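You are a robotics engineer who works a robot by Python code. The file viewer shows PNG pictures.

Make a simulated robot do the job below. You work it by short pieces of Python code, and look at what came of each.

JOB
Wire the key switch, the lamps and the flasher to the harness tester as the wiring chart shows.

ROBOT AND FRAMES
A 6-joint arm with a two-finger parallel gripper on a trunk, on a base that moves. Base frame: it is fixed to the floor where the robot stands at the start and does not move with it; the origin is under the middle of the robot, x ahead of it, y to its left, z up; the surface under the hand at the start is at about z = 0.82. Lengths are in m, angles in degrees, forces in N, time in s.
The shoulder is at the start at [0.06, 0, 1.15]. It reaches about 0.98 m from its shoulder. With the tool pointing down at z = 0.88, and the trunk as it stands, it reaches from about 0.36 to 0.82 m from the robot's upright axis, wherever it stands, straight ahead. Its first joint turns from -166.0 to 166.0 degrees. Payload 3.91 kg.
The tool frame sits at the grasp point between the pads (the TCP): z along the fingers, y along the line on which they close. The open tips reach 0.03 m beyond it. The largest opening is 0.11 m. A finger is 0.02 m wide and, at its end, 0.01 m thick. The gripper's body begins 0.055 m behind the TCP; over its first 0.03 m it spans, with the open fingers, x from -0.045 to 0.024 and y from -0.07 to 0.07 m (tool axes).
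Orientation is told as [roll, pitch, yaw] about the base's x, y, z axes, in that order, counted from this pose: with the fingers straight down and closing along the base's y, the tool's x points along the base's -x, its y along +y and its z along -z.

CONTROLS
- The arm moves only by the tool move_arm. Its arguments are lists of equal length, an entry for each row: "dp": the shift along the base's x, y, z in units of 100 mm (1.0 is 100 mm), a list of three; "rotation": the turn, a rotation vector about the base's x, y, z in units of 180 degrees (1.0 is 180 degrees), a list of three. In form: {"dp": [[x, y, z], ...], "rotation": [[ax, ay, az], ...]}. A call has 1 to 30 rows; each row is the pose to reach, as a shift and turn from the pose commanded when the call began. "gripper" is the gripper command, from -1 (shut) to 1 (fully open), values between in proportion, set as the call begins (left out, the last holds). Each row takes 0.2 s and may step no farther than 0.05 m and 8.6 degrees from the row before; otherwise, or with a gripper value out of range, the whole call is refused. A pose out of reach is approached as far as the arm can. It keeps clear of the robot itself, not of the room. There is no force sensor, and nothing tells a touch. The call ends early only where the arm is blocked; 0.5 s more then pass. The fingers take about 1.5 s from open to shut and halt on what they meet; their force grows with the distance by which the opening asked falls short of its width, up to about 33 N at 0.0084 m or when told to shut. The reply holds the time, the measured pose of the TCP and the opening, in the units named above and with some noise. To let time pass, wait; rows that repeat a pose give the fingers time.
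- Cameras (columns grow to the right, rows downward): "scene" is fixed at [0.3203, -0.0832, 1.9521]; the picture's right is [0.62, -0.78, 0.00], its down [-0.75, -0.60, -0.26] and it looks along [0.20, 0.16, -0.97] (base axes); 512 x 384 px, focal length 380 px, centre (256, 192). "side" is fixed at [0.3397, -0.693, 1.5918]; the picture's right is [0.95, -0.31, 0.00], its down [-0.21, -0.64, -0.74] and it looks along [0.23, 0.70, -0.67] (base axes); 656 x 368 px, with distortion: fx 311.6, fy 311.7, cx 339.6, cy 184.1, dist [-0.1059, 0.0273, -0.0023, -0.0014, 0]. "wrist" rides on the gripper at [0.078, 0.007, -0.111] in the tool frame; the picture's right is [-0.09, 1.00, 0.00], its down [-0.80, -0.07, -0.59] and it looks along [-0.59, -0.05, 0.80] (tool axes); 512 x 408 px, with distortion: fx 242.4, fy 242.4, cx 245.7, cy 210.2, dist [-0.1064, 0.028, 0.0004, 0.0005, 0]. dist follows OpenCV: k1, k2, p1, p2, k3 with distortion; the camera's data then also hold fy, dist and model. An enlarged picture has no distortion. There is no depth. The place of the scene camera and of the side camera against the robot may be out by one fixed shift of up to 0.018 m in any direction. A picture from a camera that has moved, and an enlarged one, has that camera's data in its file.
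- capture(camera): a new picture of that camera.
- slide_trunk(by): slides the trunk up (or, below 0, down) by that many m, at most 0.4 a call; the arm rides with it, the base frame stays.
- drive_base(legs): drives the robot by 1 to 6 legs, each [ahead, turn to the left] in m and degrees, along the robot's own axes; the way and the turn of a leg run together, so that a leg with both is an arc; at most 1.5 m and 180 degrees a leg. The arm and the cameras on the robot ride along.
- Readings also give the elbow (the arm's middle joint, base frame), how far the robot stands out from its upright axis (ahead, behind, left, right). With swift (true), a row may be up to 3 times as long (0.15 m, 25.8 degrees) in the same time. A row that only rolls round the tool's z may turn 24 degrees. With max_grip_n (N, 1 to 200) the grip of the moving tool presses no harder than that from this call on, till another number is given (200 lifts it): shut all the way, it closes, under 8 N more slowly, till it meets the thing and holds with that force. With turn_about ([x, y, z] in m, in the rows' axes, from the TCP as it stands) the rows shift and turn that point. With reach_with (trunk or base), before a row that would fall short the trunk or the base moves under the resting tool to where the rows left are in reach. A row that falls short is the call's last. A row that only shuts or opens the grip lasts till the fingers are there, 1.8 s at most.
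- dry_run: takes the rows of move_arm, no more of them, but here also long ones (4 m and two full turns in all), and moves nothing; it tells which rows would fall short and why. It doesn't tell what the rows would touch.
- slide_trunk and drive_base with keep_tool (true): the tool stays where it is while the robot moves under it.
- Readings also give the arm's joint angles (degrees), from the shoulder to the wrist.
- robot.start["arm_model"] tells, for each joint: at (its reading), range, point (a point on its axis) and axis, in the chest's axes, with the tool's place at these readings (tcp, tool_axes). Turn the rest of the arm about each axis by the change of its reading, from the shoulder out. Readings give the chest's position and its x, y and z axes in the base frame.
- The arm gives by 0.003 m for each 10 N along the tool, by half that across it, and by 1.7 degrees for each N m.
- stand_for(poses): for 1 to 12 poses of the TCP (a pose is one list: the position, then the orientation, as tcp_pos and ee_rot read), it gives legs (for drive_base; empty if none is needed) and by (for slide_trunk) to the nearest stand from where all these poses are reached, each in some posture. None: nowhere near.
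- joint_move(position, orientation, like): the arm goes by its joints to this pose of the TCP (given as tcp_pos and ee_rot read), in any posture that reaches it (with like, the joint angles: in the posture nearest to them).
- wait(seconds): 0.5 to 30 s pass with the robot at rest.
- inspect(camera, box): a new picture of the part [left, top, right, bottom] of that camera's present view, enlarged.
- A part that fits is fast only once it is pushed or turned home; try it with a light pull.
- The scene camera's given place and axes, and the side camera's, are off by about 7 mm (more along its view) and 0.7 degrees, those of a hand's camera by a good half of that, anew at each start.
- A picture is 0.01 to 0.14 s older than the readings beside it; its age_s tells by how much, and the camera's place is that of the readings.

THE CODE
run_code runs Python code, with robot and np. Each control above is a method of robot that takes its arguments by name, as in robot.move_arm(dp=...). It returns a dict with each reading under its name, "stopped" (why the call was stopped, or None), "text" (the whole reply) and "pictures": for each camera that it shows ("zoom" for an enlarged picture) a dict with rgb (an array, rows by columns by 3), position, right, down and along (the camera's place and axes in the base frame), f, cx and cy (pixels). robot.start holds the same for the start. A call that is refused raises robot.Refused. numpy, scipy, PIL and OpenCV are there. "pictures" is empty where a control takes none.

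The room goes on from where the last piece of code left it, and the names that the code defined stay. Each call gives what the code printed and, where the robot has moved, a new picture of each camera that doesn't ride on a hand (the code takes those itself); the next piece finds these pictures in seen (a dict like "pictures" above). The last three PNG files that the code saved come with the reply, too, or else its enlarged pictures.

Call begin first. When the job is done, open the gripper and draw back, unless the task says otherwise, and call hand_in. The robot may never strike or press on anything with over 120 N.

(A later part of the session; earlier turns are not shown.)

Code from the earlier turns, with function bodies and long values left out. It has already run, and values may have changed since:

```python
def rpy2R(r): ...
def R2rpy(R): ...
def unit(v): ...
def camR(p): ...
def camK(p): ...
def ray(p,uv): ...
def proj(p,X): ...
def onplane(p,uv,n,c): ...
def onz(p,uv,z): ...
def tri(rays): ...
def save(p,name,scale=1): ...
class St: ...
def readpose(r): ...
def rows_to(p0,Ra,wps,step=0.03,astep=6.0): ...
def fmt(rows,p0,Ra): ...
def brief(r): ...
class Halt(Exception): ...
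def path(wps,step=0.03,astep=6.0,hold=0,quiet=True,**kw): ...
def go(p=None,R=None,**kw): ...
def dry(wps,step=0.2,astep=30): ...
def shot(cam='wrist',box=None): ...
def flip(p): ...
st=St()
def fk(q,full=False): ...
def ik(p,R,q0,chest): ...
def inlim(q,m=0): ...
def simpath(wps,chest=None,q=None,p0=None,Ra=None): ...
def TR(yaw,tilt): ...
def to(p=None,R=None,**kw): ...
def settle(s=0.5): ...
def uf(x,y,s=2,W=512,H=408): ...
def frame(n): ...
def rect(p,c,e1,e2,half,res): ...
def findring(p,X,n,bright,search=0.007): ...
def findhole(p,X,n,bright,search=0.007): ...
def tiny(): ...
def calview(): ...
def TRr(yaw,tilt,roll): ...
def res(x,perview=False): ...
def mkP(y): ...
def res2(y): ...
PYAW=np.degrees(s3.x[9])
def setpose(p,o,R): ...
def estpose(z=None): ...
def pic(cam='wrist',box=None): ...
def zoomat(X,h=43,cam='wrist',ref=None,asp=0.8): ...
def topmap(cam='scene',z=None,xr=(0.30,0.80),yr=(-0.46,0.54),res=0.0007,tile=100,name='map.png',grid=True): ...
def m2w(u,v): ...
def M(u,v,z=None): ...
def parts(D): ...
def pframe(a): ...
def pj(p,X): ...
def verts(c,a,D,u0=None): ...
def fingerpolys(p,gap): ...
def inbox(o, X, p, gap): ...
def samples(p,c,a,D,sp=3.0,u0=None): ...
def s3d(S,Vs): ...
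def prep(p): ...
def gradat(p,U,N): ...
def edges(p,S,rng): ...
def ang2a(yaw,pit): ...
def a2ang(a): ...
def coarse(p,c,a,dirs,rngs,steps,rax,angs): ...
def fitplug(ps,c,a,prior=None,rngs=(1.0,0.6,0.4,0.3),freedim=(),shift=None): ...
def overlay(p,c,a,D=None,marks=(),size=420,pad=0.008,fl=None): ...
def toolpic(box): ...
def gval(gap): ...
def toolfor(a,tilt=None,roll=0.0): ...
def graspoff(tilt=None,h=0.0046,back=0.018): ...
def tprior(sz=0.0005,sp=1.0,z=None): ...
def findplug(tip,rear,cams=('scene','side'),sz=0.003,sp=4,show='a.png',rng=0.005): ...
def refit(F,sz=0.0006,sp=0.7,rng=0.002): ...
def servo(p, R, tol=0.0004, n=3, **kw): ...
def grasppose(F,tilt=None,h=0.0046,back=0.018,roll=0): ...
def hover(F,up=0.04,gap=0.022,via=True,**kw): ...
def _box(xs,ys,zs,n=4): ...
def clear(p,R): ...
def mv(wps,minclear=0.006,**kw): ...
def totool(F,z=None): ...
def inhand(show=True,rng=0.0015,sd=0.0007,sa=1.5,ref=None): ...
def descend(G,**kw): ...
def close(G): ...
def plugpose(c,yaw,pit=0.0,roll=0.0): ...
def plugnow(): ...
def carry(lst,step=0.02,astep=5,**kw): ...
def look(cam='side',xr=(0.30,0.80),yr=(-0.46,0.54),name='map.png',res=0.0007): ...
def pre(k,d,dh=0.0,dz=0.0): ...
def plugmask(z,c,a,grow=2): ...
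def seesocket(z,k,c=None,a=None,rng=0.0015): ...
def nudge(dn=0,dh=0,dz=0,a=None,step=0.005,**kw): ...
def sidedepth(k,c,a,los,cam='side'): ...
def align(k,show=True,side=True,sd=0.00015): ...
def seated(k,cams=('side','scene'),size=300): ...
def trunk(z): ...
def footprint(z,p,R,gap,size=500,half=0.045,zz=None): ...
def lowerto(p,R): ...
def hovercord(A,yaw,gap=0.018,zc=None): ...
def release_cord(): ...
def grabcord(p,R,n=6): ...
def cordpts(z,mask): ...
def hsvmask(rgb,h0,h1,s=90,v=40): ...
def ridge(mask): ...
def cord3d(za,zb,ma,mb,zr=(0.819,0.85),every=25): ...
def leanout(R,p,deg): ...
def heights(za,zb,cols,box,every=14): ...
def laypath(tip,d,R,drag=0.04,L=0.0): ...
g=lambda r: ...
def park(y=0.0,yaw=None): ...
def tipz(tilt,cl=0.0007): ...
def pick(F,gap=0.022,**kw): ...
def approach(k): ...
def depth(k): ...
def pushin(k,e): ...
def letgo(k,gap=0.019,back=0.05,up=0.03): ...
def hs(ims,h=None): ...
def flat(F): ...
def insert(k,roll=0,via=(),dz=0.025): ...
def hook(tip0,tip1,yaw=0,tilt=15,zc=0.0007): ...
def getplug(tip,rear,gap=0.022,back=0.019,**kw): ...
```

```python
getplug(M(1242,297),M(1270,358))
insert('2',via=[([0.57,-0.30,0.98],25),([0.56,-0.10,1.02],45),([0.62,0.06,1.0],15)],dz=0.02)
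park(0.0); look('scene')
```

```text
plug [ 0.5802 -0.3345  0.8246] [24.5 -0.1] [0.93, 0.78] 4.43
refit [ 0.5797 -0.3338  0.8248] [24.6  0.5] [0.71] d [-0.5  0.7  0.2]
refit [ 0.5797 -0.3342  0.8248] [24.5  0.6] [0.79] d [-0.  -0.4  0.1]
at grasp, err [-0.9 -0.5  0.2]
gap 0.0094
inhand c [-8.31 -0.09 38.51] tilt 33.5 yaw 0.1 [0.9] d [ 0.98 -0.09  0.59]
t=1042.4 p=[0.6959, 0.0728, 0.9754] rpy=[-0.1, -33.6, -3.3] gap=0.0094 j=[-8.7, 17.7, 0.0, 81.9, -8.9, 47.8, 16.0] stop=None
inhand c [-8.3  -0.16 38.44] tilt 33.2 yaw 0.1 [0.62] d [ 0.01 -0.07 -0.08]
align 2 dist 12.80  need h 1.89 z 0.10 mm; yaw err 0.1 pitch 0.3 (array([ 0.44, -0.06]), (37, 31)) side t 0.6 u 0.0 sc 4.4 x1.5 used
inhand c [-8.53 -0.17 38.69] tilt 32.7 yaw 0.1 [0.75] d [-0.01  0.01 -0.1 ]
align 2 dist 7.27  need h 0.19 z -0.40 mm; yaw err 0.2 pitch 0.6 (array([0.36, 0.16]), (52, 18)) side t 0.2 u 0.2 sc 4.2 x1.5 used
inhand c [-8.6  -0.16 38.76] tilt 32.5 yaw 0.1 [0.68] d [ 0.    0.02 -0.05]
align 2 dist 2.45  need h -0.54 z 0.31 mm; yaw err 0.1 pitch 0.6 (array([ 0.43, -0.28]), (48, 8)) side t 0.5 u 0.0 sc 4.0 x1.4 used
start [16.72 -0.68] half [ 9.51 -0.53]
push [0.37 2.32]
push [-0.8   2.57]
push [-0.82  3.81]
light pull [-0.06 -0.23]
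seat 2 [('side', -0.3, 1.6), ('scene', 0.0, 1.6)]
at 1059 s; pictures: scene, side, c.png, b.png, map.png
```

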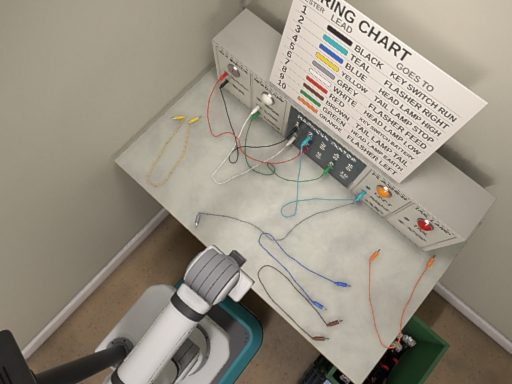

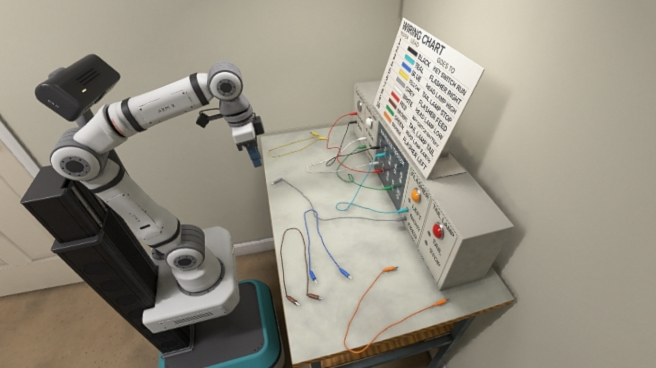

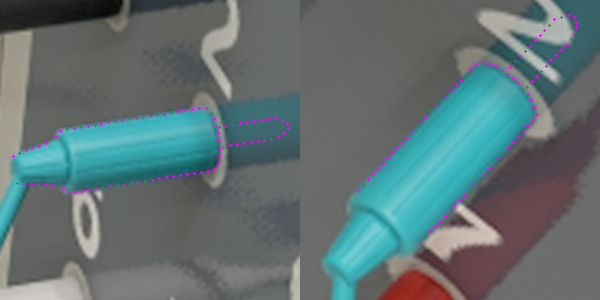

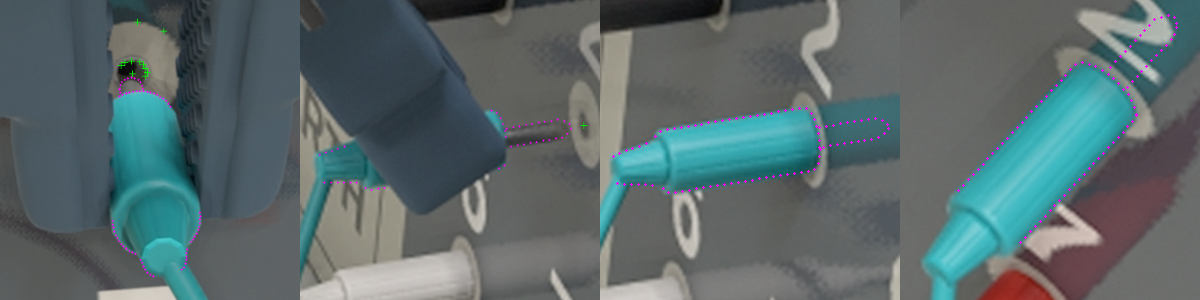

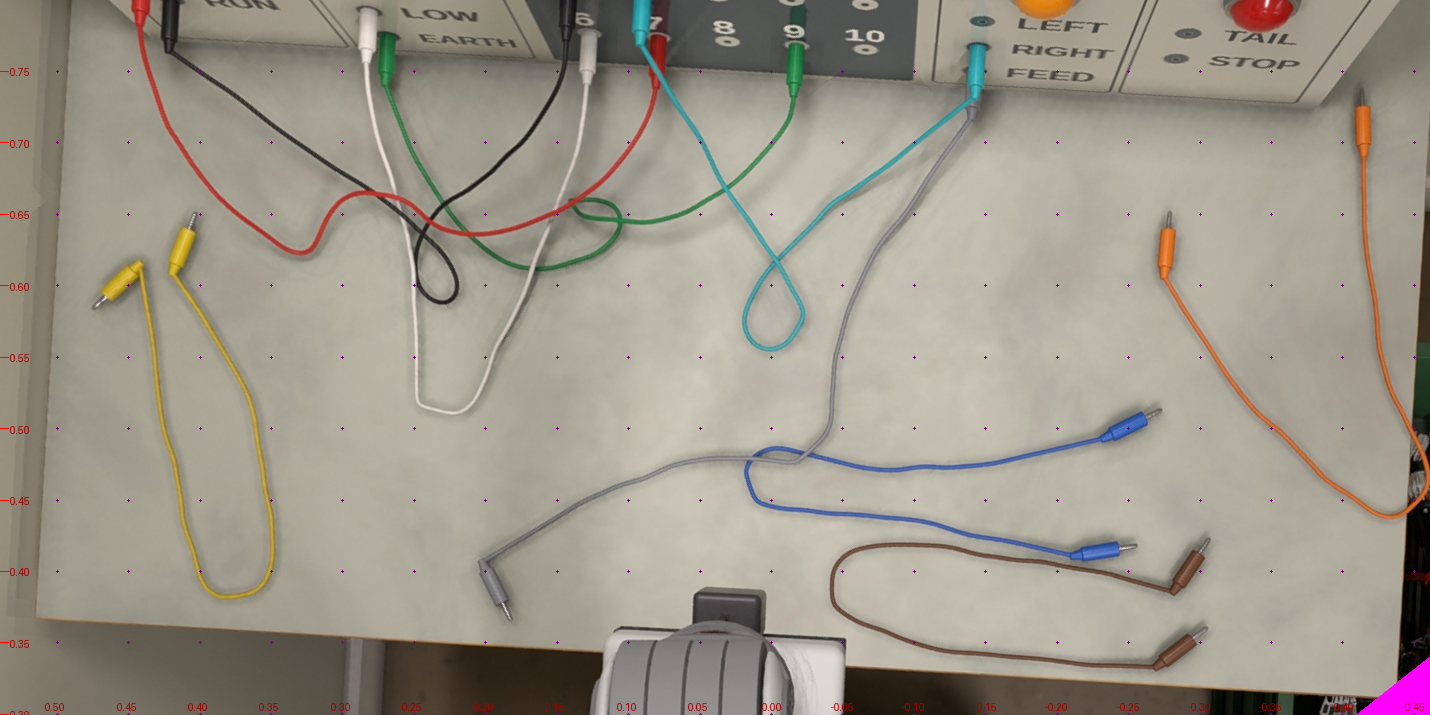

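```python
getplug(M(1170,211),M(1164,277))
insert('10',via=[([0.64,-0.26,0.98],10),([0.67,-0.08,0.97],10),(pre('10',0.018,dz=0.05),PYAW)],dz=0.02)
park(0.0); look('scene')
```

```text
plug [ 0.6385 -0.2776  0.8245] [-5.3  0. ] [0.95, 0.89] 4.4
refit [ 0.6378 -0.2768  0.8247] [-5.4  0.2] [0.91] d [-0.7  0.8  0.1]
refit [ 0.6373 -0.2765  0.8247] [-5.4  0.3] [0.94] d [-0.6  0.3  0.1]
at grasp, err [0.7 0.3 0.2]
gap 0.0098
inhand c [-10.79  -0.16  38.79] tilt 32.7 yaw -0.1 [0.82] d [-0.01 -0.16 -0.09]
t=1075.2 p=[0.6864, -0.0629, 0.9062] rpy=[-0.2, -32.6, -3.3] gap=0.0098 j=[6.3, 17.8, 0.0, 92.4, 2.5, 37.2, -4.6] stop=None
inhand c [-10.81  -0.18  38.72] tilt 32.4 yaw -0.1 [0.75] d [-0.01 -0.02 -0.07]
align 10 dist 12.72  need h 0.96 z -0.30 mm; yaw err 0.0 pitch 0.3 (array([0.96, 0.01]), (59, 35)) side t 0.5 u -0.2 sc 3.6 x1.5 used
inhand c [-11.01  -0.21  38.95] tilt 32.2 yaw -0.1 [0.72] d [-0.02 -0.01 -0.06]
align 10 dist 7.99  need h 0.40 z -0.11 mm; yaw err -0.0 pitch 0.4 (array([ 0.87, -0.56]), (63, 24)) side t 0.3 u 0.0 sc 3.9 x1.6 used
inhand c [-11.08  -0.2   39.14] tilt 32.2 yaw -0.1 [0.7] d [0.04 0.02 0.01]
align 10 dist 1.94  need h -0.08 z -0.06 mm; yaw err -0.1 pitch 0.4 (array([ 1.06, -0.89]), (47, 10)) side t 0.1 u 0.2 sc 4.1 x1.8 used
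start [16.1  -0.75] half [10.61  0.54]
push [-0.14  2.78]
push [0.09 4.44]
light pull [ 0.24 -1.02]
seat 10 [('side', -0.3, 2.2), ('scene', 0.1, 2.3)]
at 1091 s; pictures: scene, side, c.png, b.png, map.png
```

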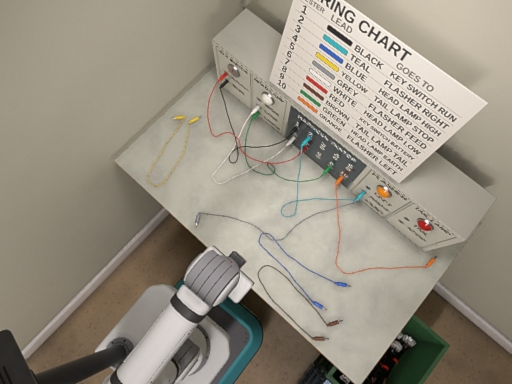

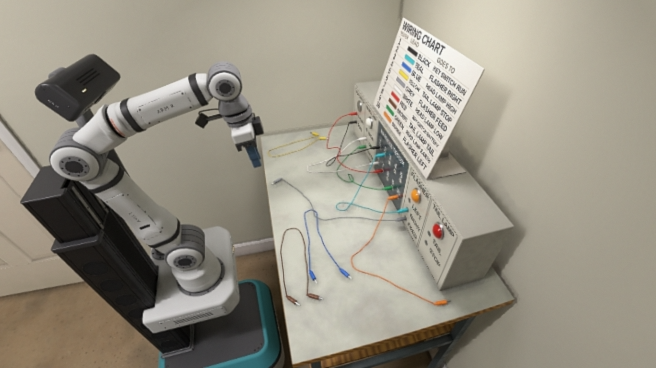

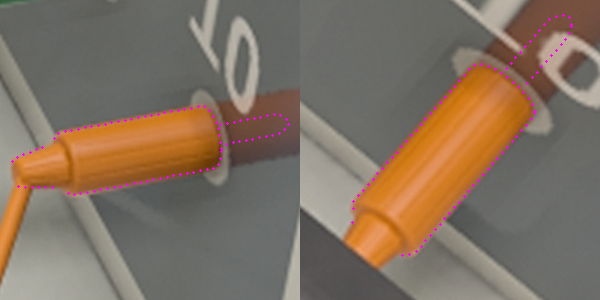

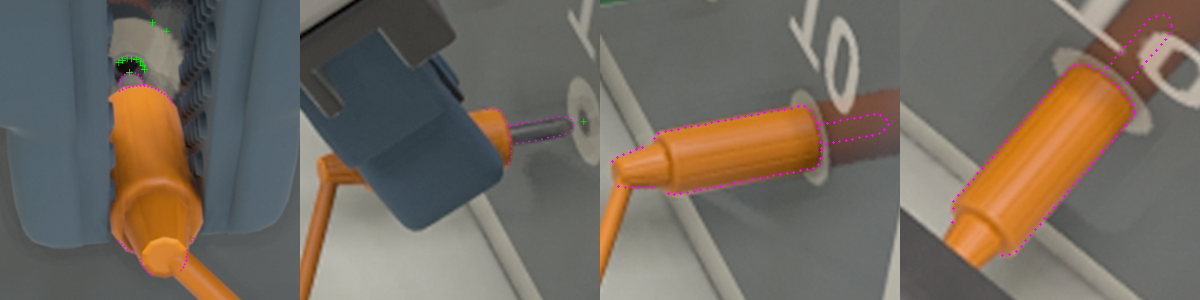

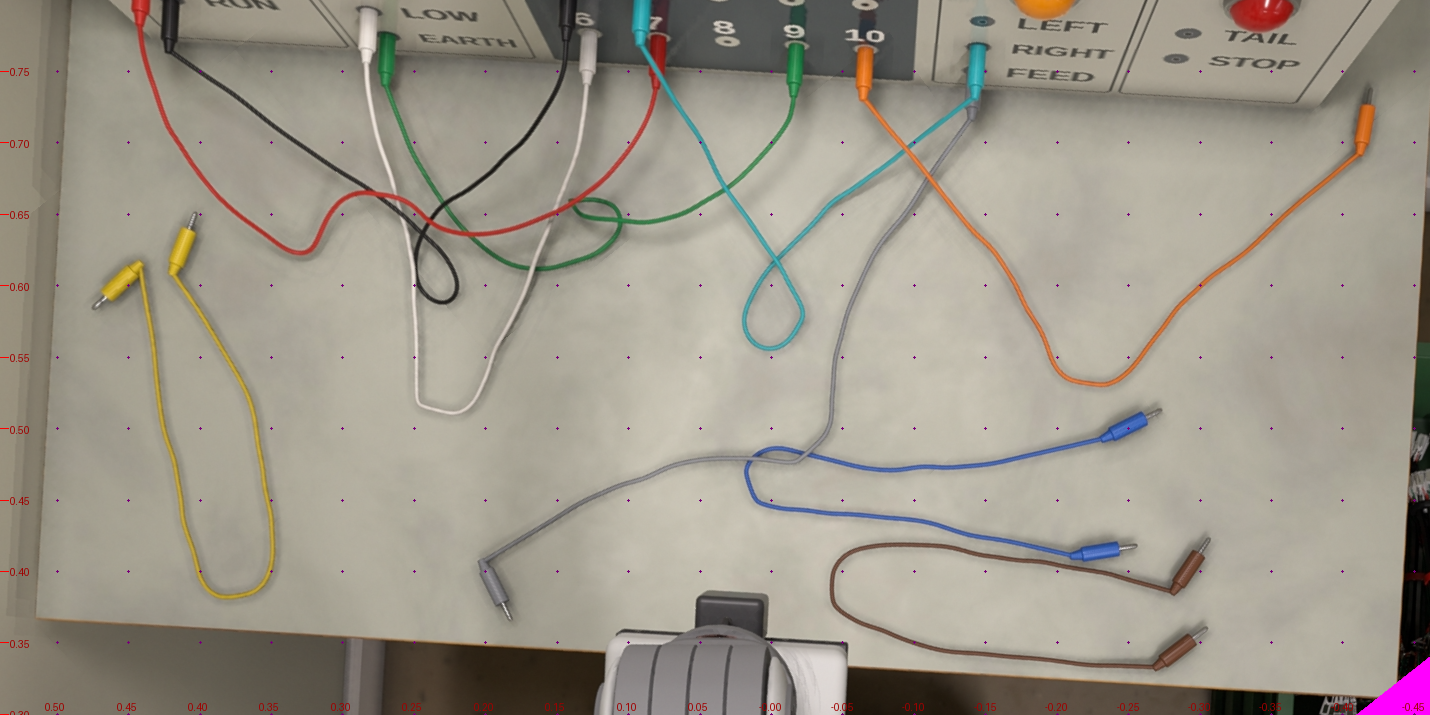

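```python
getplug(M(1370,84),M(1361,153),gap=0.017)
insert('LEFT',roll=-4,via=[([0.68,-0.41,0.90],-10),([0.66,-0.30,0.98],0),([0.67,-0.16,0.98],0)],dz=0.015)
park(0.0); look('scene')
```

```text
plug [ 0.7246 -0.4171  0.8246] [-9.9 -0. ] [0.83, 0.98] 4.13
refit [ 0.7238 -0.4167  0.8248] [-9.8  0.5] [0.59] d [-0.8  0.4  0.2]
refit [ 0.7234 -0.416   0.8249] [-9.8  0.5] [0.71] d [-0.4  0.6  0.1]
at grasp, err [-0.   0.2  0.1]
gap 0.0092
inhand c [-10.08  -0.15  38.58] tilt 32.8 yaw -0.0 [0.84] d [ 0.1  -0.15  0.01]
t=1109.6 p=[0.6838, -0.1378, 0.9604] rpy=[-4.8, -32.6, -0.4] gap=0.0092 j=[13.1, 17.6, 0.0, 84.3, 2.8, 45.2, -12.6] stop=None
inhand c [-10.11  -0.1   38.55] tilt 32.8 yaw -0.0 [0.84] d [-0.03  0.04 -0.03]
align LEFT dist 12.13  need h 2.21 z -0.18 mm; yaw err 0.2 pitch -0.1 (array([0.18, 0.08]), (18, 32)) side t 0.9 u 0.2 sc 5.4 x1.8 used
inhand c [-10.47  -0.19  39.03] tilt 32.6 yaw -0.0 [0.71] d [-0.03 -0.05 -0.05]
align LEFT dist 7.41  need h -1.14 z -0.09 mm; yaw err -0.3 pitch 0.1 (array([-0.  ,  0.05]), (58, 19)) side t 0.2 u 0.2 sc 5.1 x1.8 used
inhand c [-10.5   -0.16  39.15] tilt 32.5 yaw 0.0 [0.82] d [ 0.05  0.03 -0.  ]
align LEFT dist 3.80  need h 1.12 z 0.18 mm; yaw err -0.1 pitch 0.2 (array([ 0.11, -0.29]), (34, 21)) side t 0.2 u 0.2 sc 5.2 x1.8 used
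inhand c [-10.59  -0.18  39.22] tilt 32.4 yaw -0.0 [0.78] d [-0.02 -0.01 -0.05]
align LEFT dist 3.03  need h 0.43 z 0.35 mm; yaw err -0.2 pitch 0.3 (array([0.18, 0.08]), (43, 20)) side t -0.5 u 0.4 sc 5.0 x1.7 used
start [17.03 -0.81] half [10.7   0.84]
push [-0.59  2.56]
push [-0.27  4.28]
light pull [-0.35 -1.27]
seat LEFT [('side', -0.3, 2.2), ('scene', 0.0, 2.4)]
at 1126 s; pictures: scene, side, c.png, b.png, map.png
```

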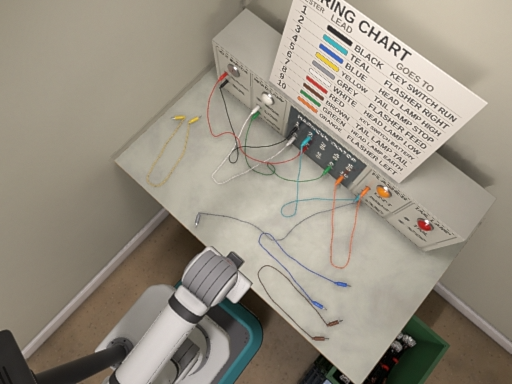

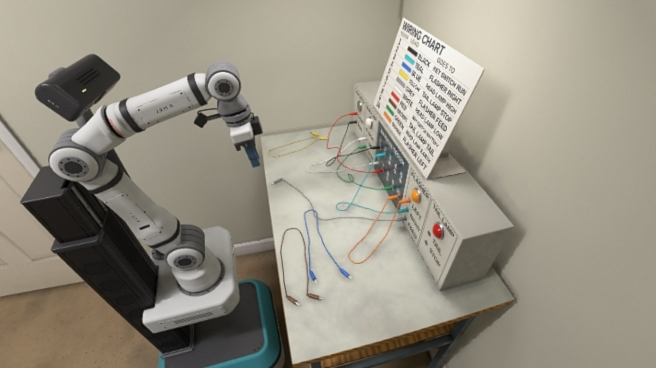

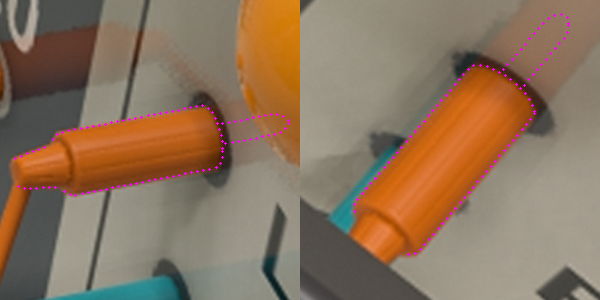

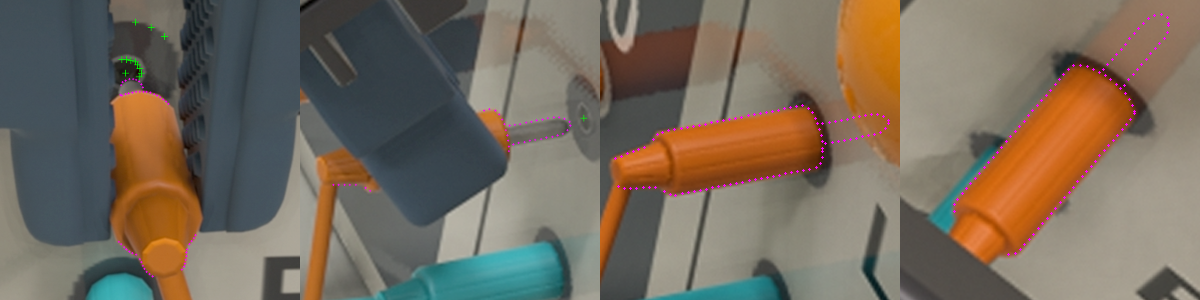

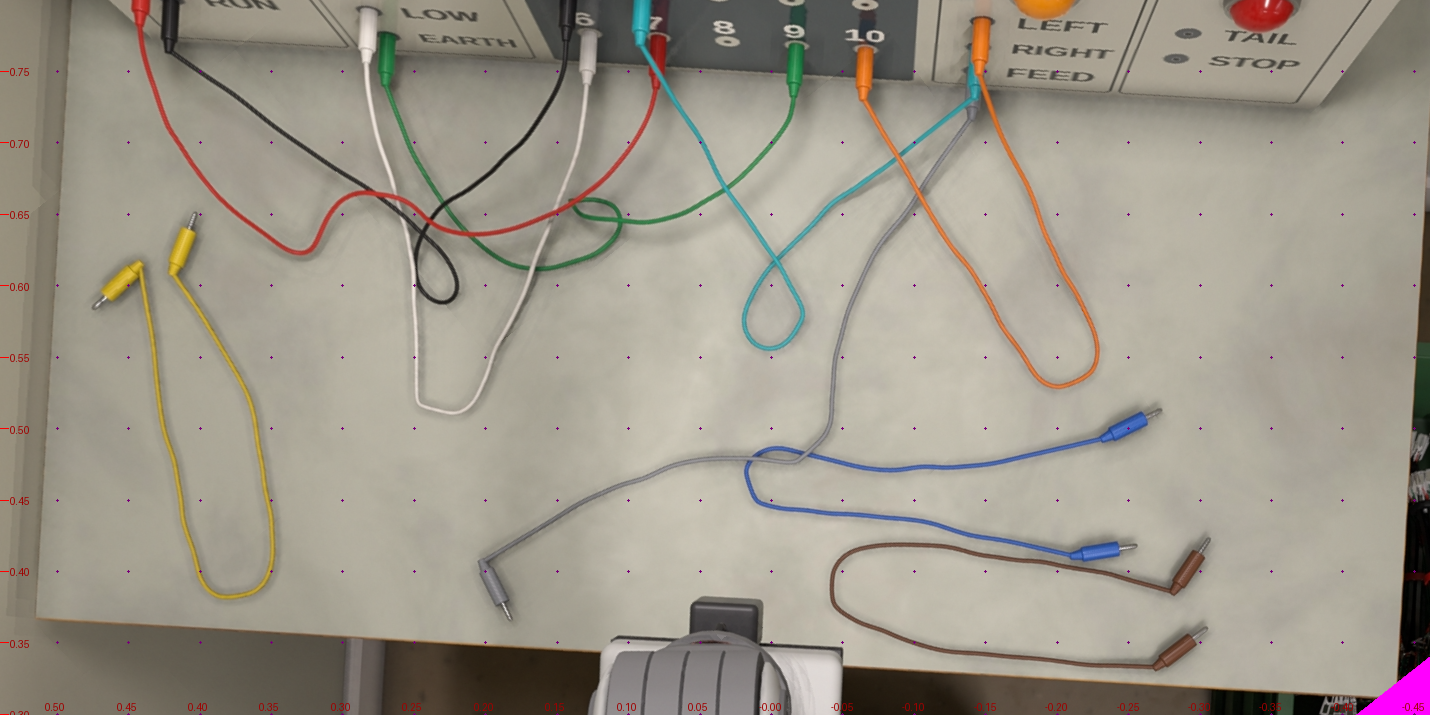

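```python
A=M(545,526); pg,Rg=hovercord(A,-58,gap=0.016)
grabcord(pg,Rg)
mv([(st.p+[0.012,-0.02,0.012],Rg),(st.p+[0.025,-0.075,0.006],TR(-75,0))],step=0.008); settle()
release_cord(); to(st.p+[0,0,0.06],step=0.015); park(-0.05); look('scene',xr=(0.33,0.62),yr=(-0.3,0.3))
```

```text
lowered, err [ 0.8 -0.6  0.2]
cord gap 0.0026
release 0.0028 0.0058 0.0157
at 1146 s; pictures: scene, side, a.png, map.png
```

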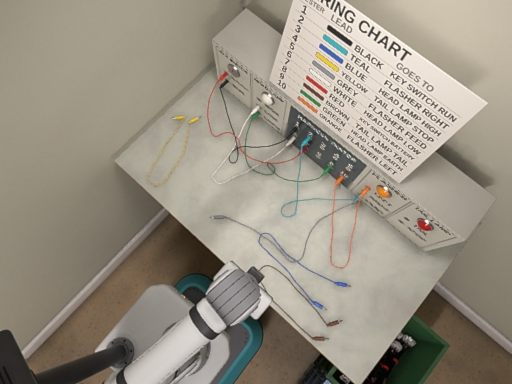

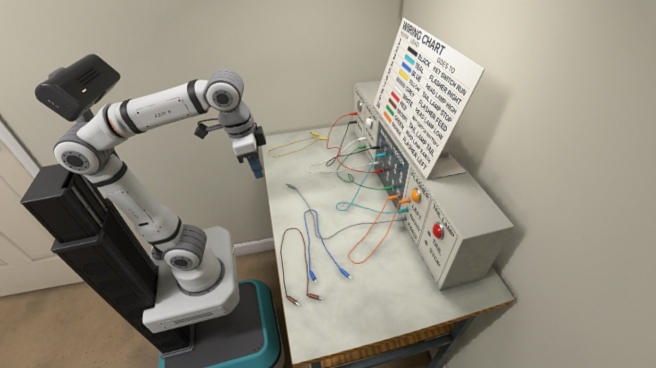

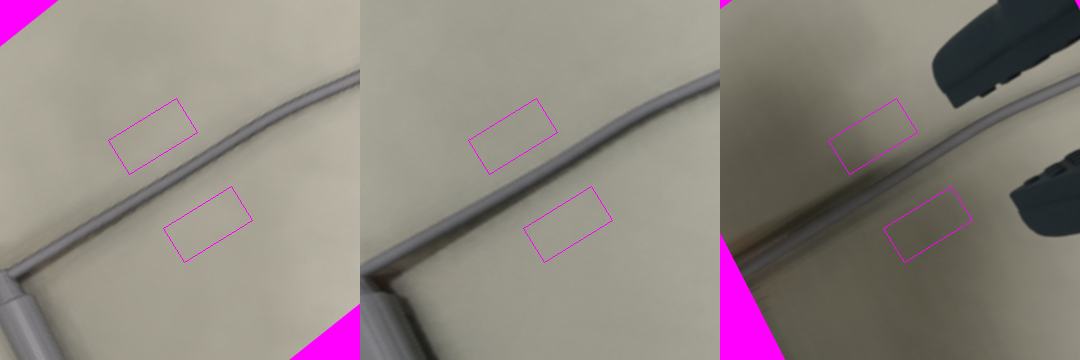

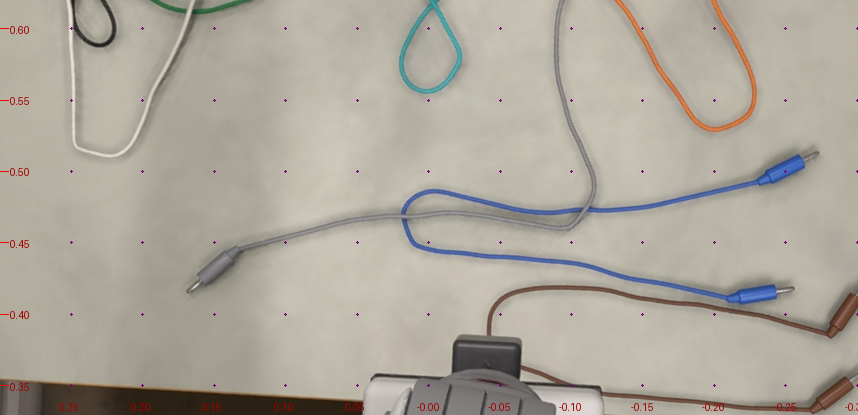

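```python
getplug(m2w(187,293),m2w(241,248))
insert('5',via=[([0.44,0.13,0.96],110),([0.54,0.02,1.0],30),([0.64,-0.06,0.99],0)],dz=0.02)
park(0.0); look('scene')
```

```text
plug [0.4245 0.1584 0.8244] [130.7   0.3] [0.86, 0.94] 3.73
refit [0.4232 0.1594 0.8246] [131.   -0.1] [0.73] d [-1.3  1.  -0. ]
refit [0.4239 0.1588 0.8246] [130.2  -0.1] [0.65] d [ 0.7 -0.6 -0. ]
at grasp, err [-0.3  0.9  0.9]
gap 0.0091
inhand c [-10.64  -0.14  38.69] tilt 32.6 yaw 0.1 [0.89] d [ 0.61 -0.14  0.27]
t=1168.2 p=[0.6867, -0.0645, 0.9751] rpy=[-0.3, -32.3, -3.3] gap=0.0093 j=[6.3, 16.2, 0.0, 83.8, 1.8, 47.7, -3.8] stop=None
inhand c [-10.68  -0.25  38.61] tilt 32.3 yaw 0.1 [0.67] d [-0.04 -0.11 -0.08]
align 5 dist 14.52  need h 1.77 z 0.11 mm; yaw err 0.1 pitch -0.1 (array([ 0.27, -0.11]), (30, 38)) side t -0.3 u 0.0 sc 3.9 x1.8 used
inhand c [-10.54  -0.18  38.42] tilt 32.2 yaw 0.1 [0.62] d [ 0.04  0.05 -0.01]
align 5 dist 6.07  need h 0.72 z 0.31 mm; yaw err 0.1 pitch 0.1 (array([ 0.11, -0.51]), (40, 14)) side t 1.1 u 0.0 sc 2.8 x1.9 used
inhand c [-10.95  -0.24  39.05] tilt 32.1 yaw 0.2 [0.64] d [-0.01 -0.01 -0.02]
align 5 dist 2.75  need h 0.04 z -0.47 mm; yaw err 0.1 pitch 0.2 (array([-0.13, -0.51]), (37, 9)) side t -0.0 u 0.2 sc 3.0 x2.2 used
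start [16.89 -0.34] half [10.48  1.09]
push [-1.    2.35]
push [-0.84  3.94]
light pull [-0.27 -0.26]
seat 5 [('side', -0.4, 1.0), ('scene', -1.4, 1.1)]
at 1183 s; pictures: scene, side, c.png, b.png, map.png
```

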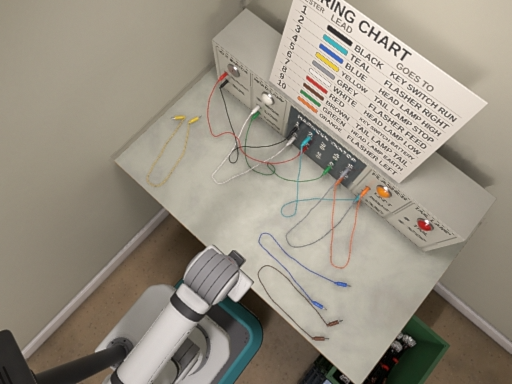

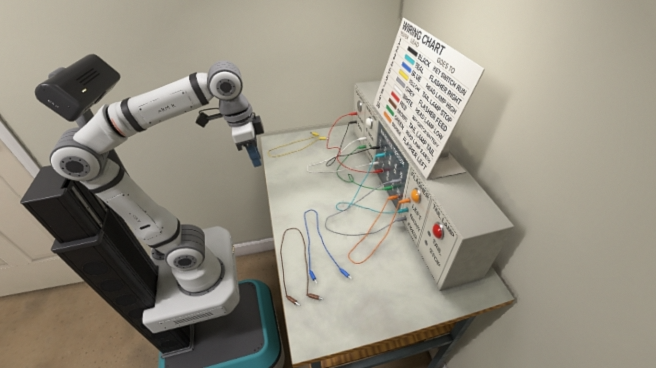

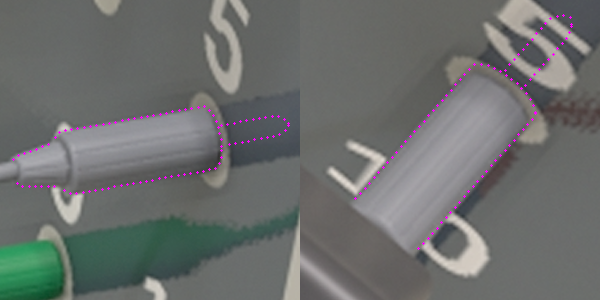

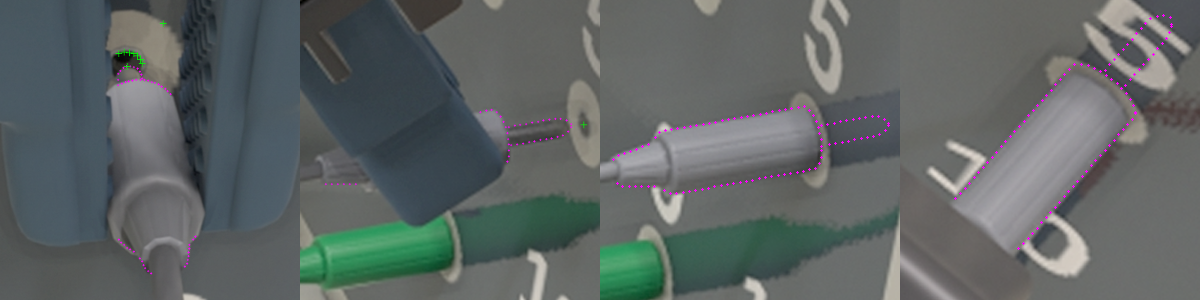

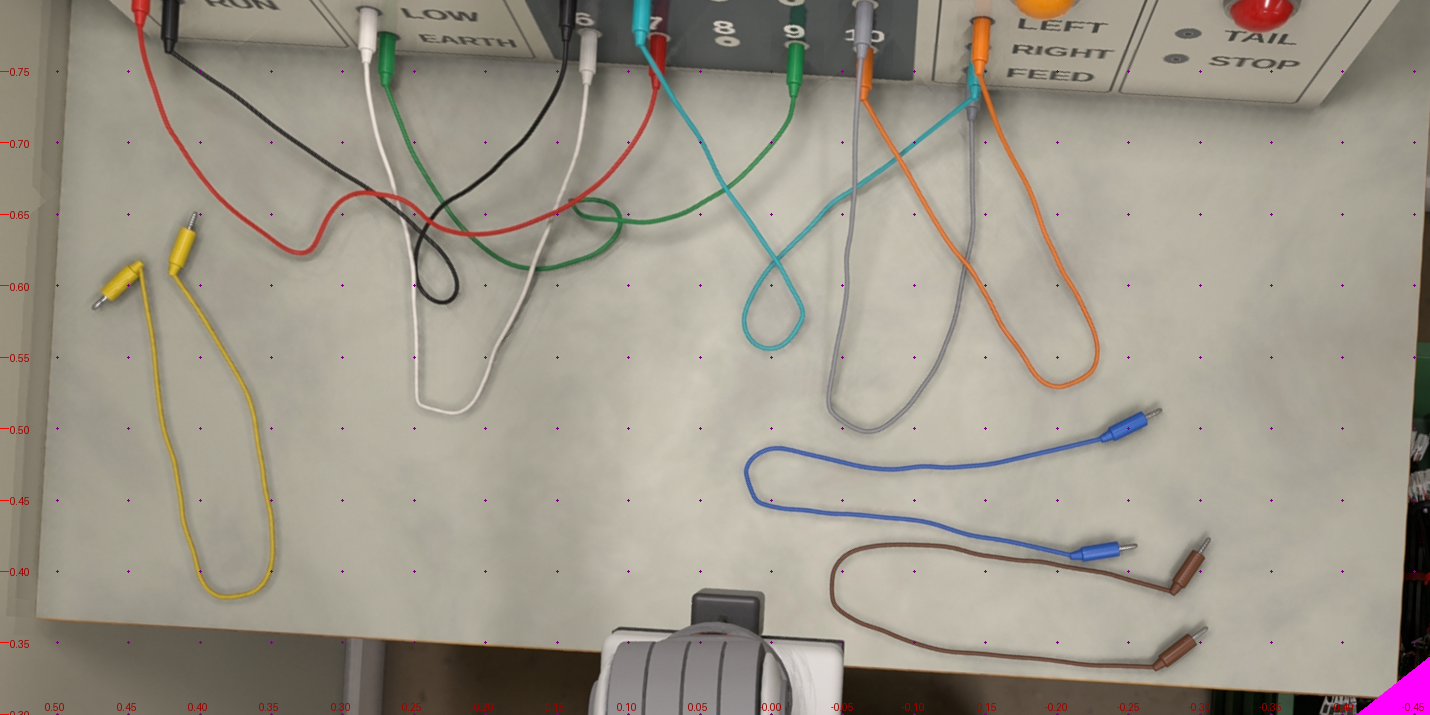

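```python
getplug(M(195,212),M(174,274),gap=0.018)
carry([([0.60,0.39,1.0],-20),([0.50,0.25,1.08],-45),([0.48,0.0,1.12],-60),([0.52,-0.15,1.10],-45)])
z=pic('side',[240,110,440,280]); save(z,'c.png',1.3)
```

```text
plug [0.6388 0.4074 0.8243] [-21.   -0.1] [0.89, 0.95] 4.56
refit [0.6386 0.4078 0.8248] [-21.6   0.4] [0.73] d [-0.2  0.4  0.2]
refit [0.6372 0.4086 0.8248] [-21.3   0.3] [0.83] d [-1.4  0.8  0. ]
at grasp, err [-0.5  0.5  0.2]
gap 0.0096
inhand c [-9.73 -0.1  38.05] tilt 33.3 yaw 0.0 [0.79] d [-0.22 -0.1  -0.17]
t=1204.8 p=[0.5001, -0.1306, 1.1257] rpy=[-0.3, -33.2, -45.1] gap=0.0096 j=[8.0, -4.7, 0.0, 85.9, -20.4, 72.5, 38.7] stop=None
at 1205 s; pictures: scene, side, a.png, c.png
```

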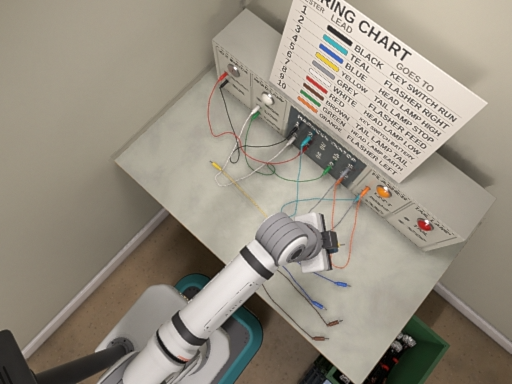

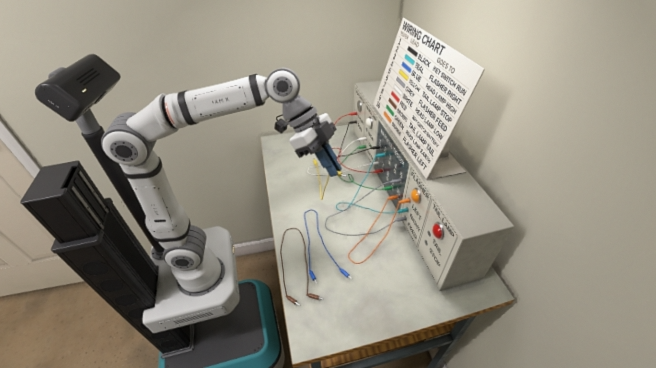

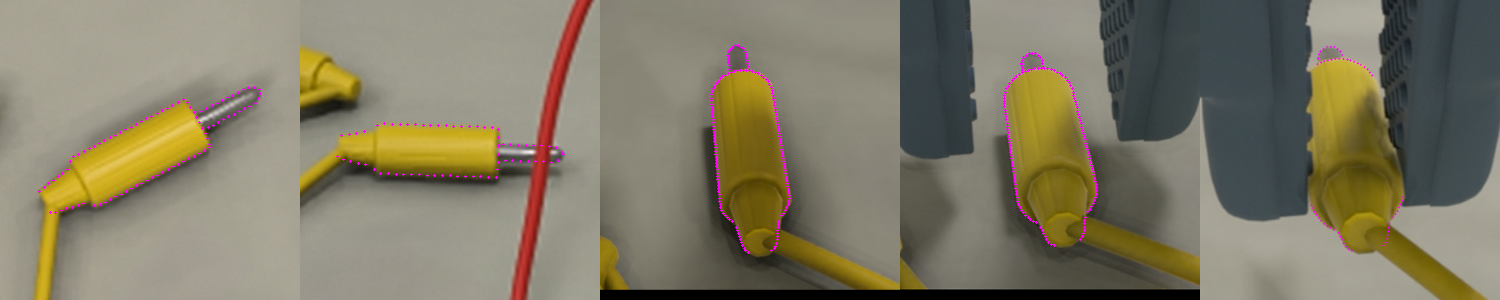

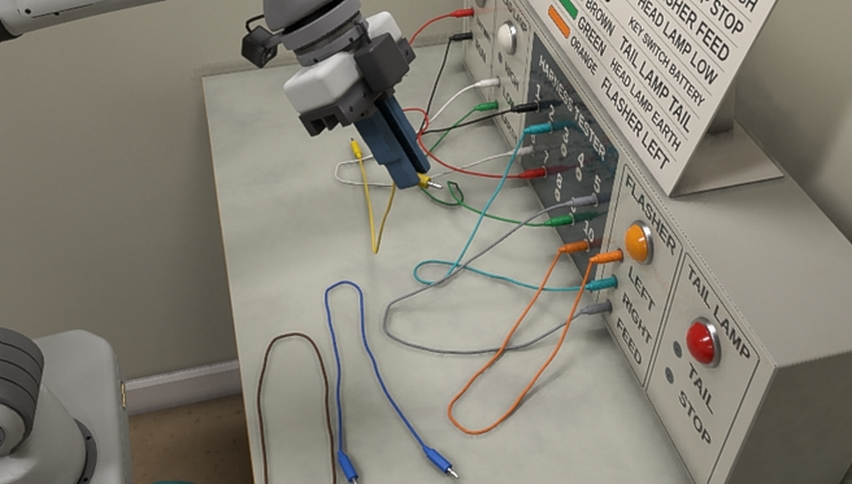

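```python
carry([([0.46,-0.15,1.2],-55),([0.44,-0.26,1.19],-60)],step=0.012)
z=pic('side',[270,120,420,260]); save(z,'c.png',1.3)
```

```text
t=1210.1 p=[0.4248, -0.2367, 1.2172] rpy=[-0.2, -33.3, -60.0] gap=0.0096 j=[24.1, -3.1, 0.0, 69.1, -19.0, 86.4, 32.5] stop=None
at 1210 s; pictures: scene, side, c.png
```

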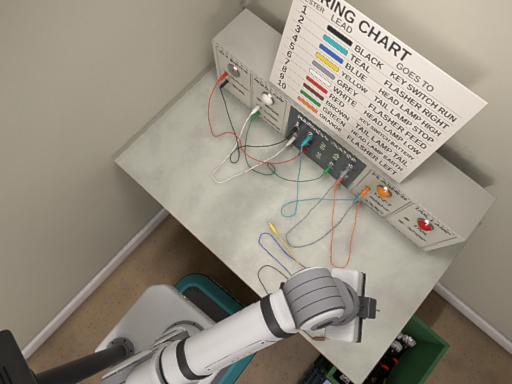

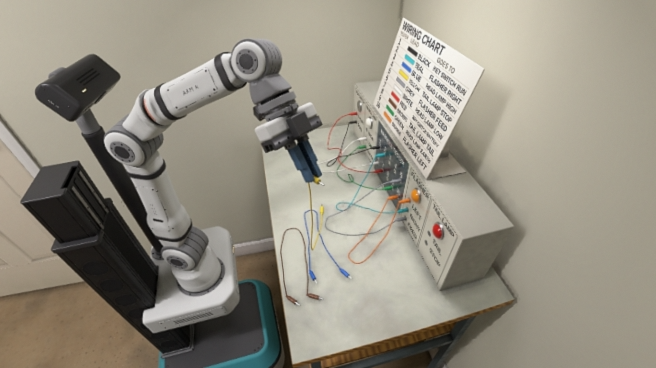

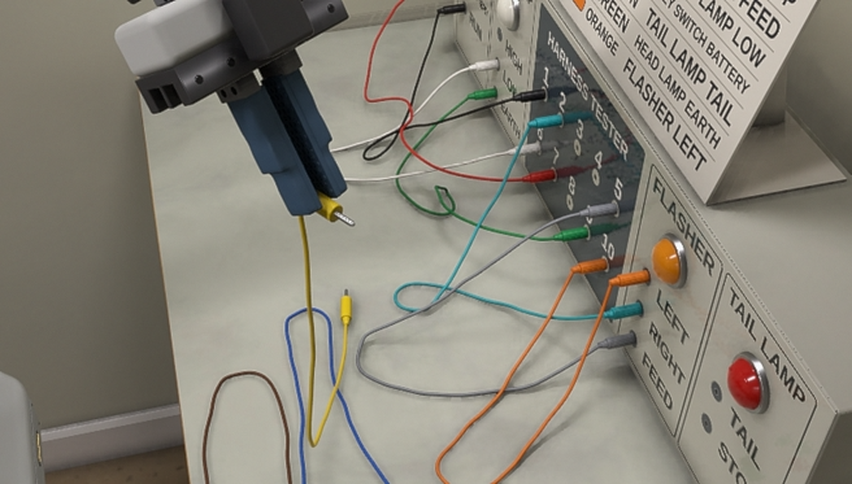

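```python
insert('STOP',roll=-8,via=[([0.54,-0.30,1.08],-40),([0.63,-0.29,0.96],-15)],dz=0.015)
park(0.0); look('scene')
```

```text
t=1215.4 p=[0.6759, -0.2637, 0.92] rpy=[-9.9, -32.9, 2.2] gap=0.0096 j=[24.8, 22.7, 0.0, 83.5, 8.0, 40.2, -28.5] stop=None
inhand c [-9.7  -0.11 38.03] tilt 33.2 yaw 0.0 [0.88] d [ 0.03 -0.01 -0.02]
align STOP dist 12.52  need h 0.46 z 0.48 mm; yaw err 0.1 pitch 0.1 (array([0.07, 0.26]), (61, 15)) side t 1.4 u 0.2 sc 4.6 x2.3 used
inhand c [-10.21  -0.17  38.79] tilt 32.8 yaw -0.0 [0.83] d [ 0.01 -0.   -0.08]
align STOP dist 7.60  need h -0.04 z -0.62 mm; yaw err 0.2 pitch 0.4 (array([0.49, 0.49]), (52, 11)) side t 0.2 u 0.2 sc 4.6 x2.5 used
inhand c [-10.31  -0.17  38.85] tilt 32.6 yaw -0.0 [0.81] d [-0.03  0.   -0.06]
align STOP dist 2.06  need h 0.78 z -0.42 mm; yaw err 0.1 pitch 0.6 (array([0.33, 0.24]), (26, 10)) side t -0.2 u 0.4 sc 4.0 x2.3 used
inhand c [-10.24  -0.16  38.7 ] tilt 32.6 yaw -0.0 [0.84] d [-0.01  0.   -0.02]
align STOP dist 1.28  need h 0.15 z -0.16 mm; yaw err 0.1 pitch 0.5 (array([ 0.62, -0.6 ]), (35, 9)) side t 0.2 u 0.4 sc 3.9 x2.2 used
start [15.46 -1.3 ] half [10.67  0.28]
push [-0.29  2.19]
push [0.14 4.03]
light pull [-0.4  -2.12]
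seat STOP [('side', 0.0, 2.1), ('scene', 0.3, 2.3)]
at 1233 s; pictures: scene, side, c.png, b.png, map.png
```

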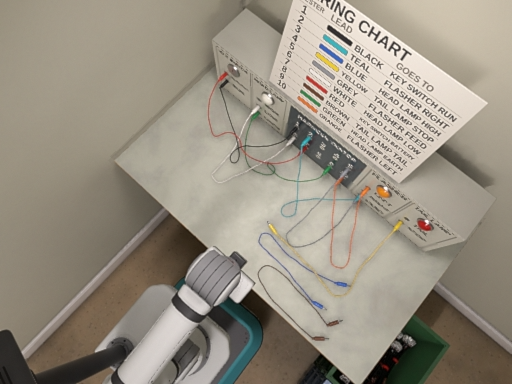

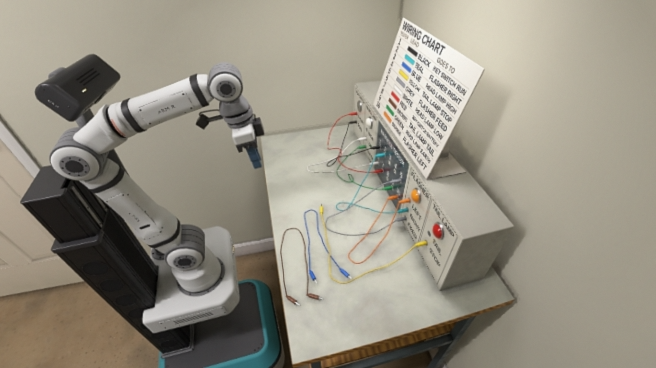

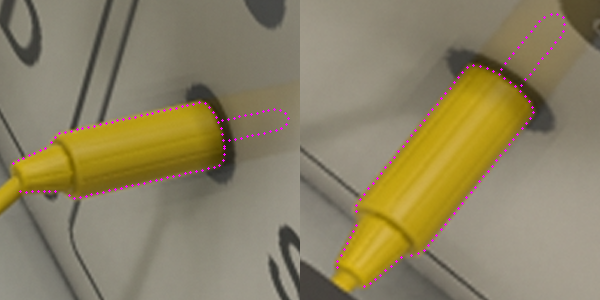

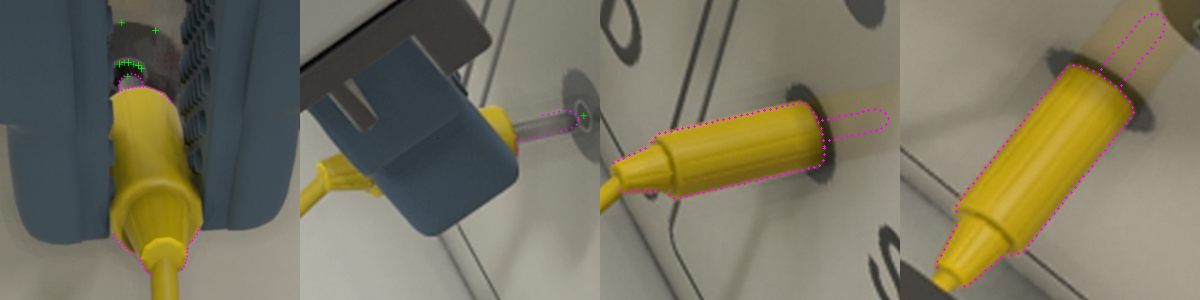

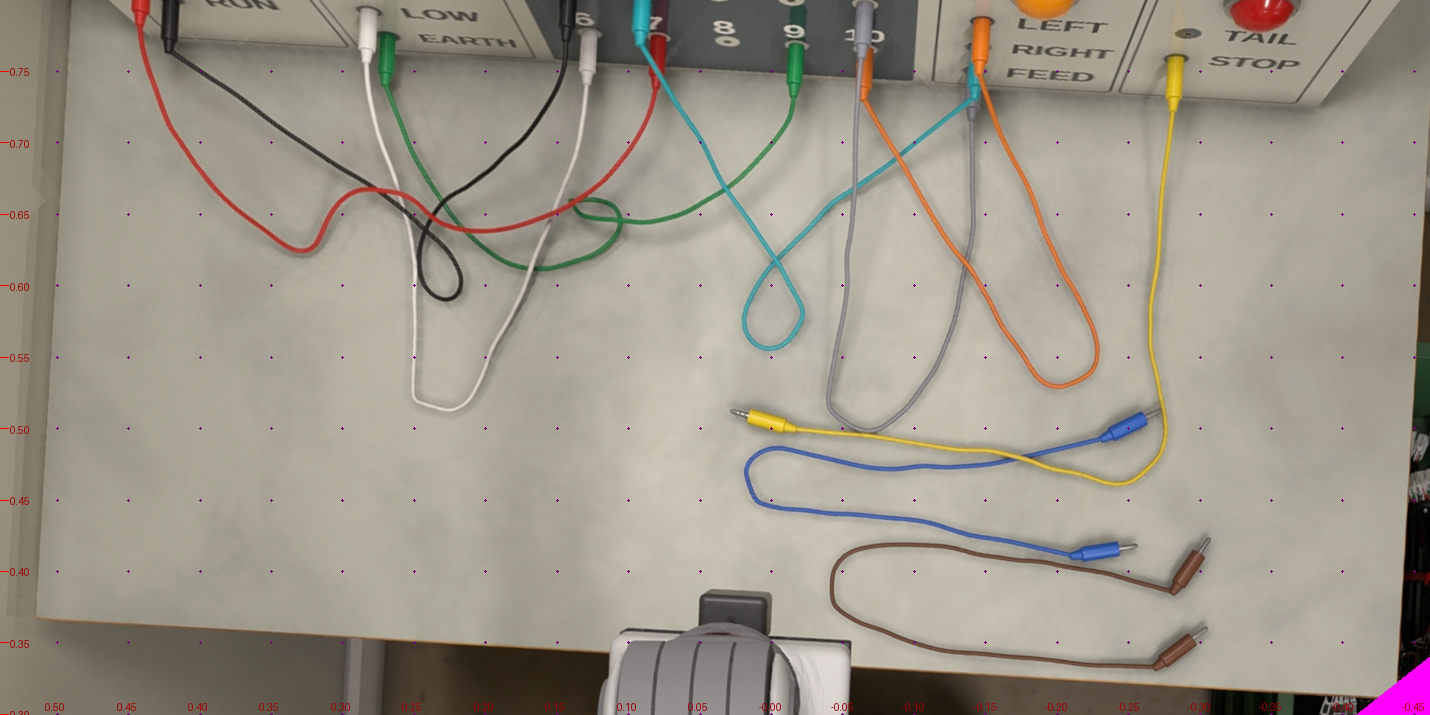

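```python
getplug(M(731,411),M(796,429),gap=0.0148)
insert('4',via=[([0.52,0.01,0.98],60),([0.63,-0.02,1.0],10)],dz=0.02)
park(0.0); look('scene')
```

```text
plug [0.509  0.0154 0.8243] [73.9 -0.1] [0.9, 0.99] 4.71
refit [0.5092 0.0181 0.8245] [74.3 -0.2] [0.62] d [ 0.2  2.6 -0.1]
refit [0.5085 0.0171 0.8247] [73.8  0.3] [0.57] d [-0.7 -0.9  0.2]
at grasp, err [-0.4 -0.2 -1. ]
gap 0.0099
inhand c [-9.22 -0.23 39.2 ] tilt 32.2 yaw -0.2 [0.8] d [ 0.05 -0.23 -0.12]
t=1250.4 p=[0.6884, -0.0197, 0.9764] rpy=[-0.1, -32.2, -3.1] gap=0.0098 j=[1.4, 16.5, 0.0, 83.0, -1.3, 48.3, 2.4] stop=None
inhand c [-9.18 -0.37 39.19] tilt 32.2 yaw -0.1 [0.65] d [ 0.04 -0.15 -0.01]
align 4 dist 13.92  need h 2.16 z -0.52 mm; yaw err 0.0 pitch -0.0 (array([0.55, 0.83]), (42, 32)) side t -0.3 u 0.0 sc 4.9 x1.4 used
inhand c [-9.07 -0.29 38.98] tilt 32.0 yaw -0.1 [0.73] d [ 0.01  0.07 -0.03]
align 4 dist 7.99  need h -0.75 z -0.02 mm; yaw err 0.1 pitch -0.0 (array([1.  , 0.69]), (101, 21)) side t -0.1 u 0.0 sc 4.4 x1.3 used
inhand c [-9.03 -0.29 38.91] tilt 32.0 yaw -0.1 [0.75] d [ 0.    0.   -0.01]
align 4 dist 1.32  need h 0.76 z -0.53 mm; yaw err 0.1 pitch 0.1 (array([0.75, 0.42]), (22, 8)) side t -0.2 u 0.4 sc 4.6 x1.3 used
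inhand c [-8.94 -0.25 38.79] tilt 32.0 yaw -0.0 [0.75] d [ 0.01  0.03 -0.  ]
align 4 dist 2.11  need h -0.02 z -0.31 mm; yaw err 0.1 pitch 0.0 (array([0.82, 0.87]), (42, 7)) side t -0.4 u 0.4 sc 4.6 x1.3 used
start [16.14 -1.09] half [ 9.57 -0.52]
push [-0.02  1.92]
push [-0.07  3.24]
light pull [ 0.08 -1.29]
seat 4 [('side', -0.2, 2.3), ('scene', 0.1, 2.3)]
at 1267 s; pictures: scene, side, c.png, b.png, map.png
```

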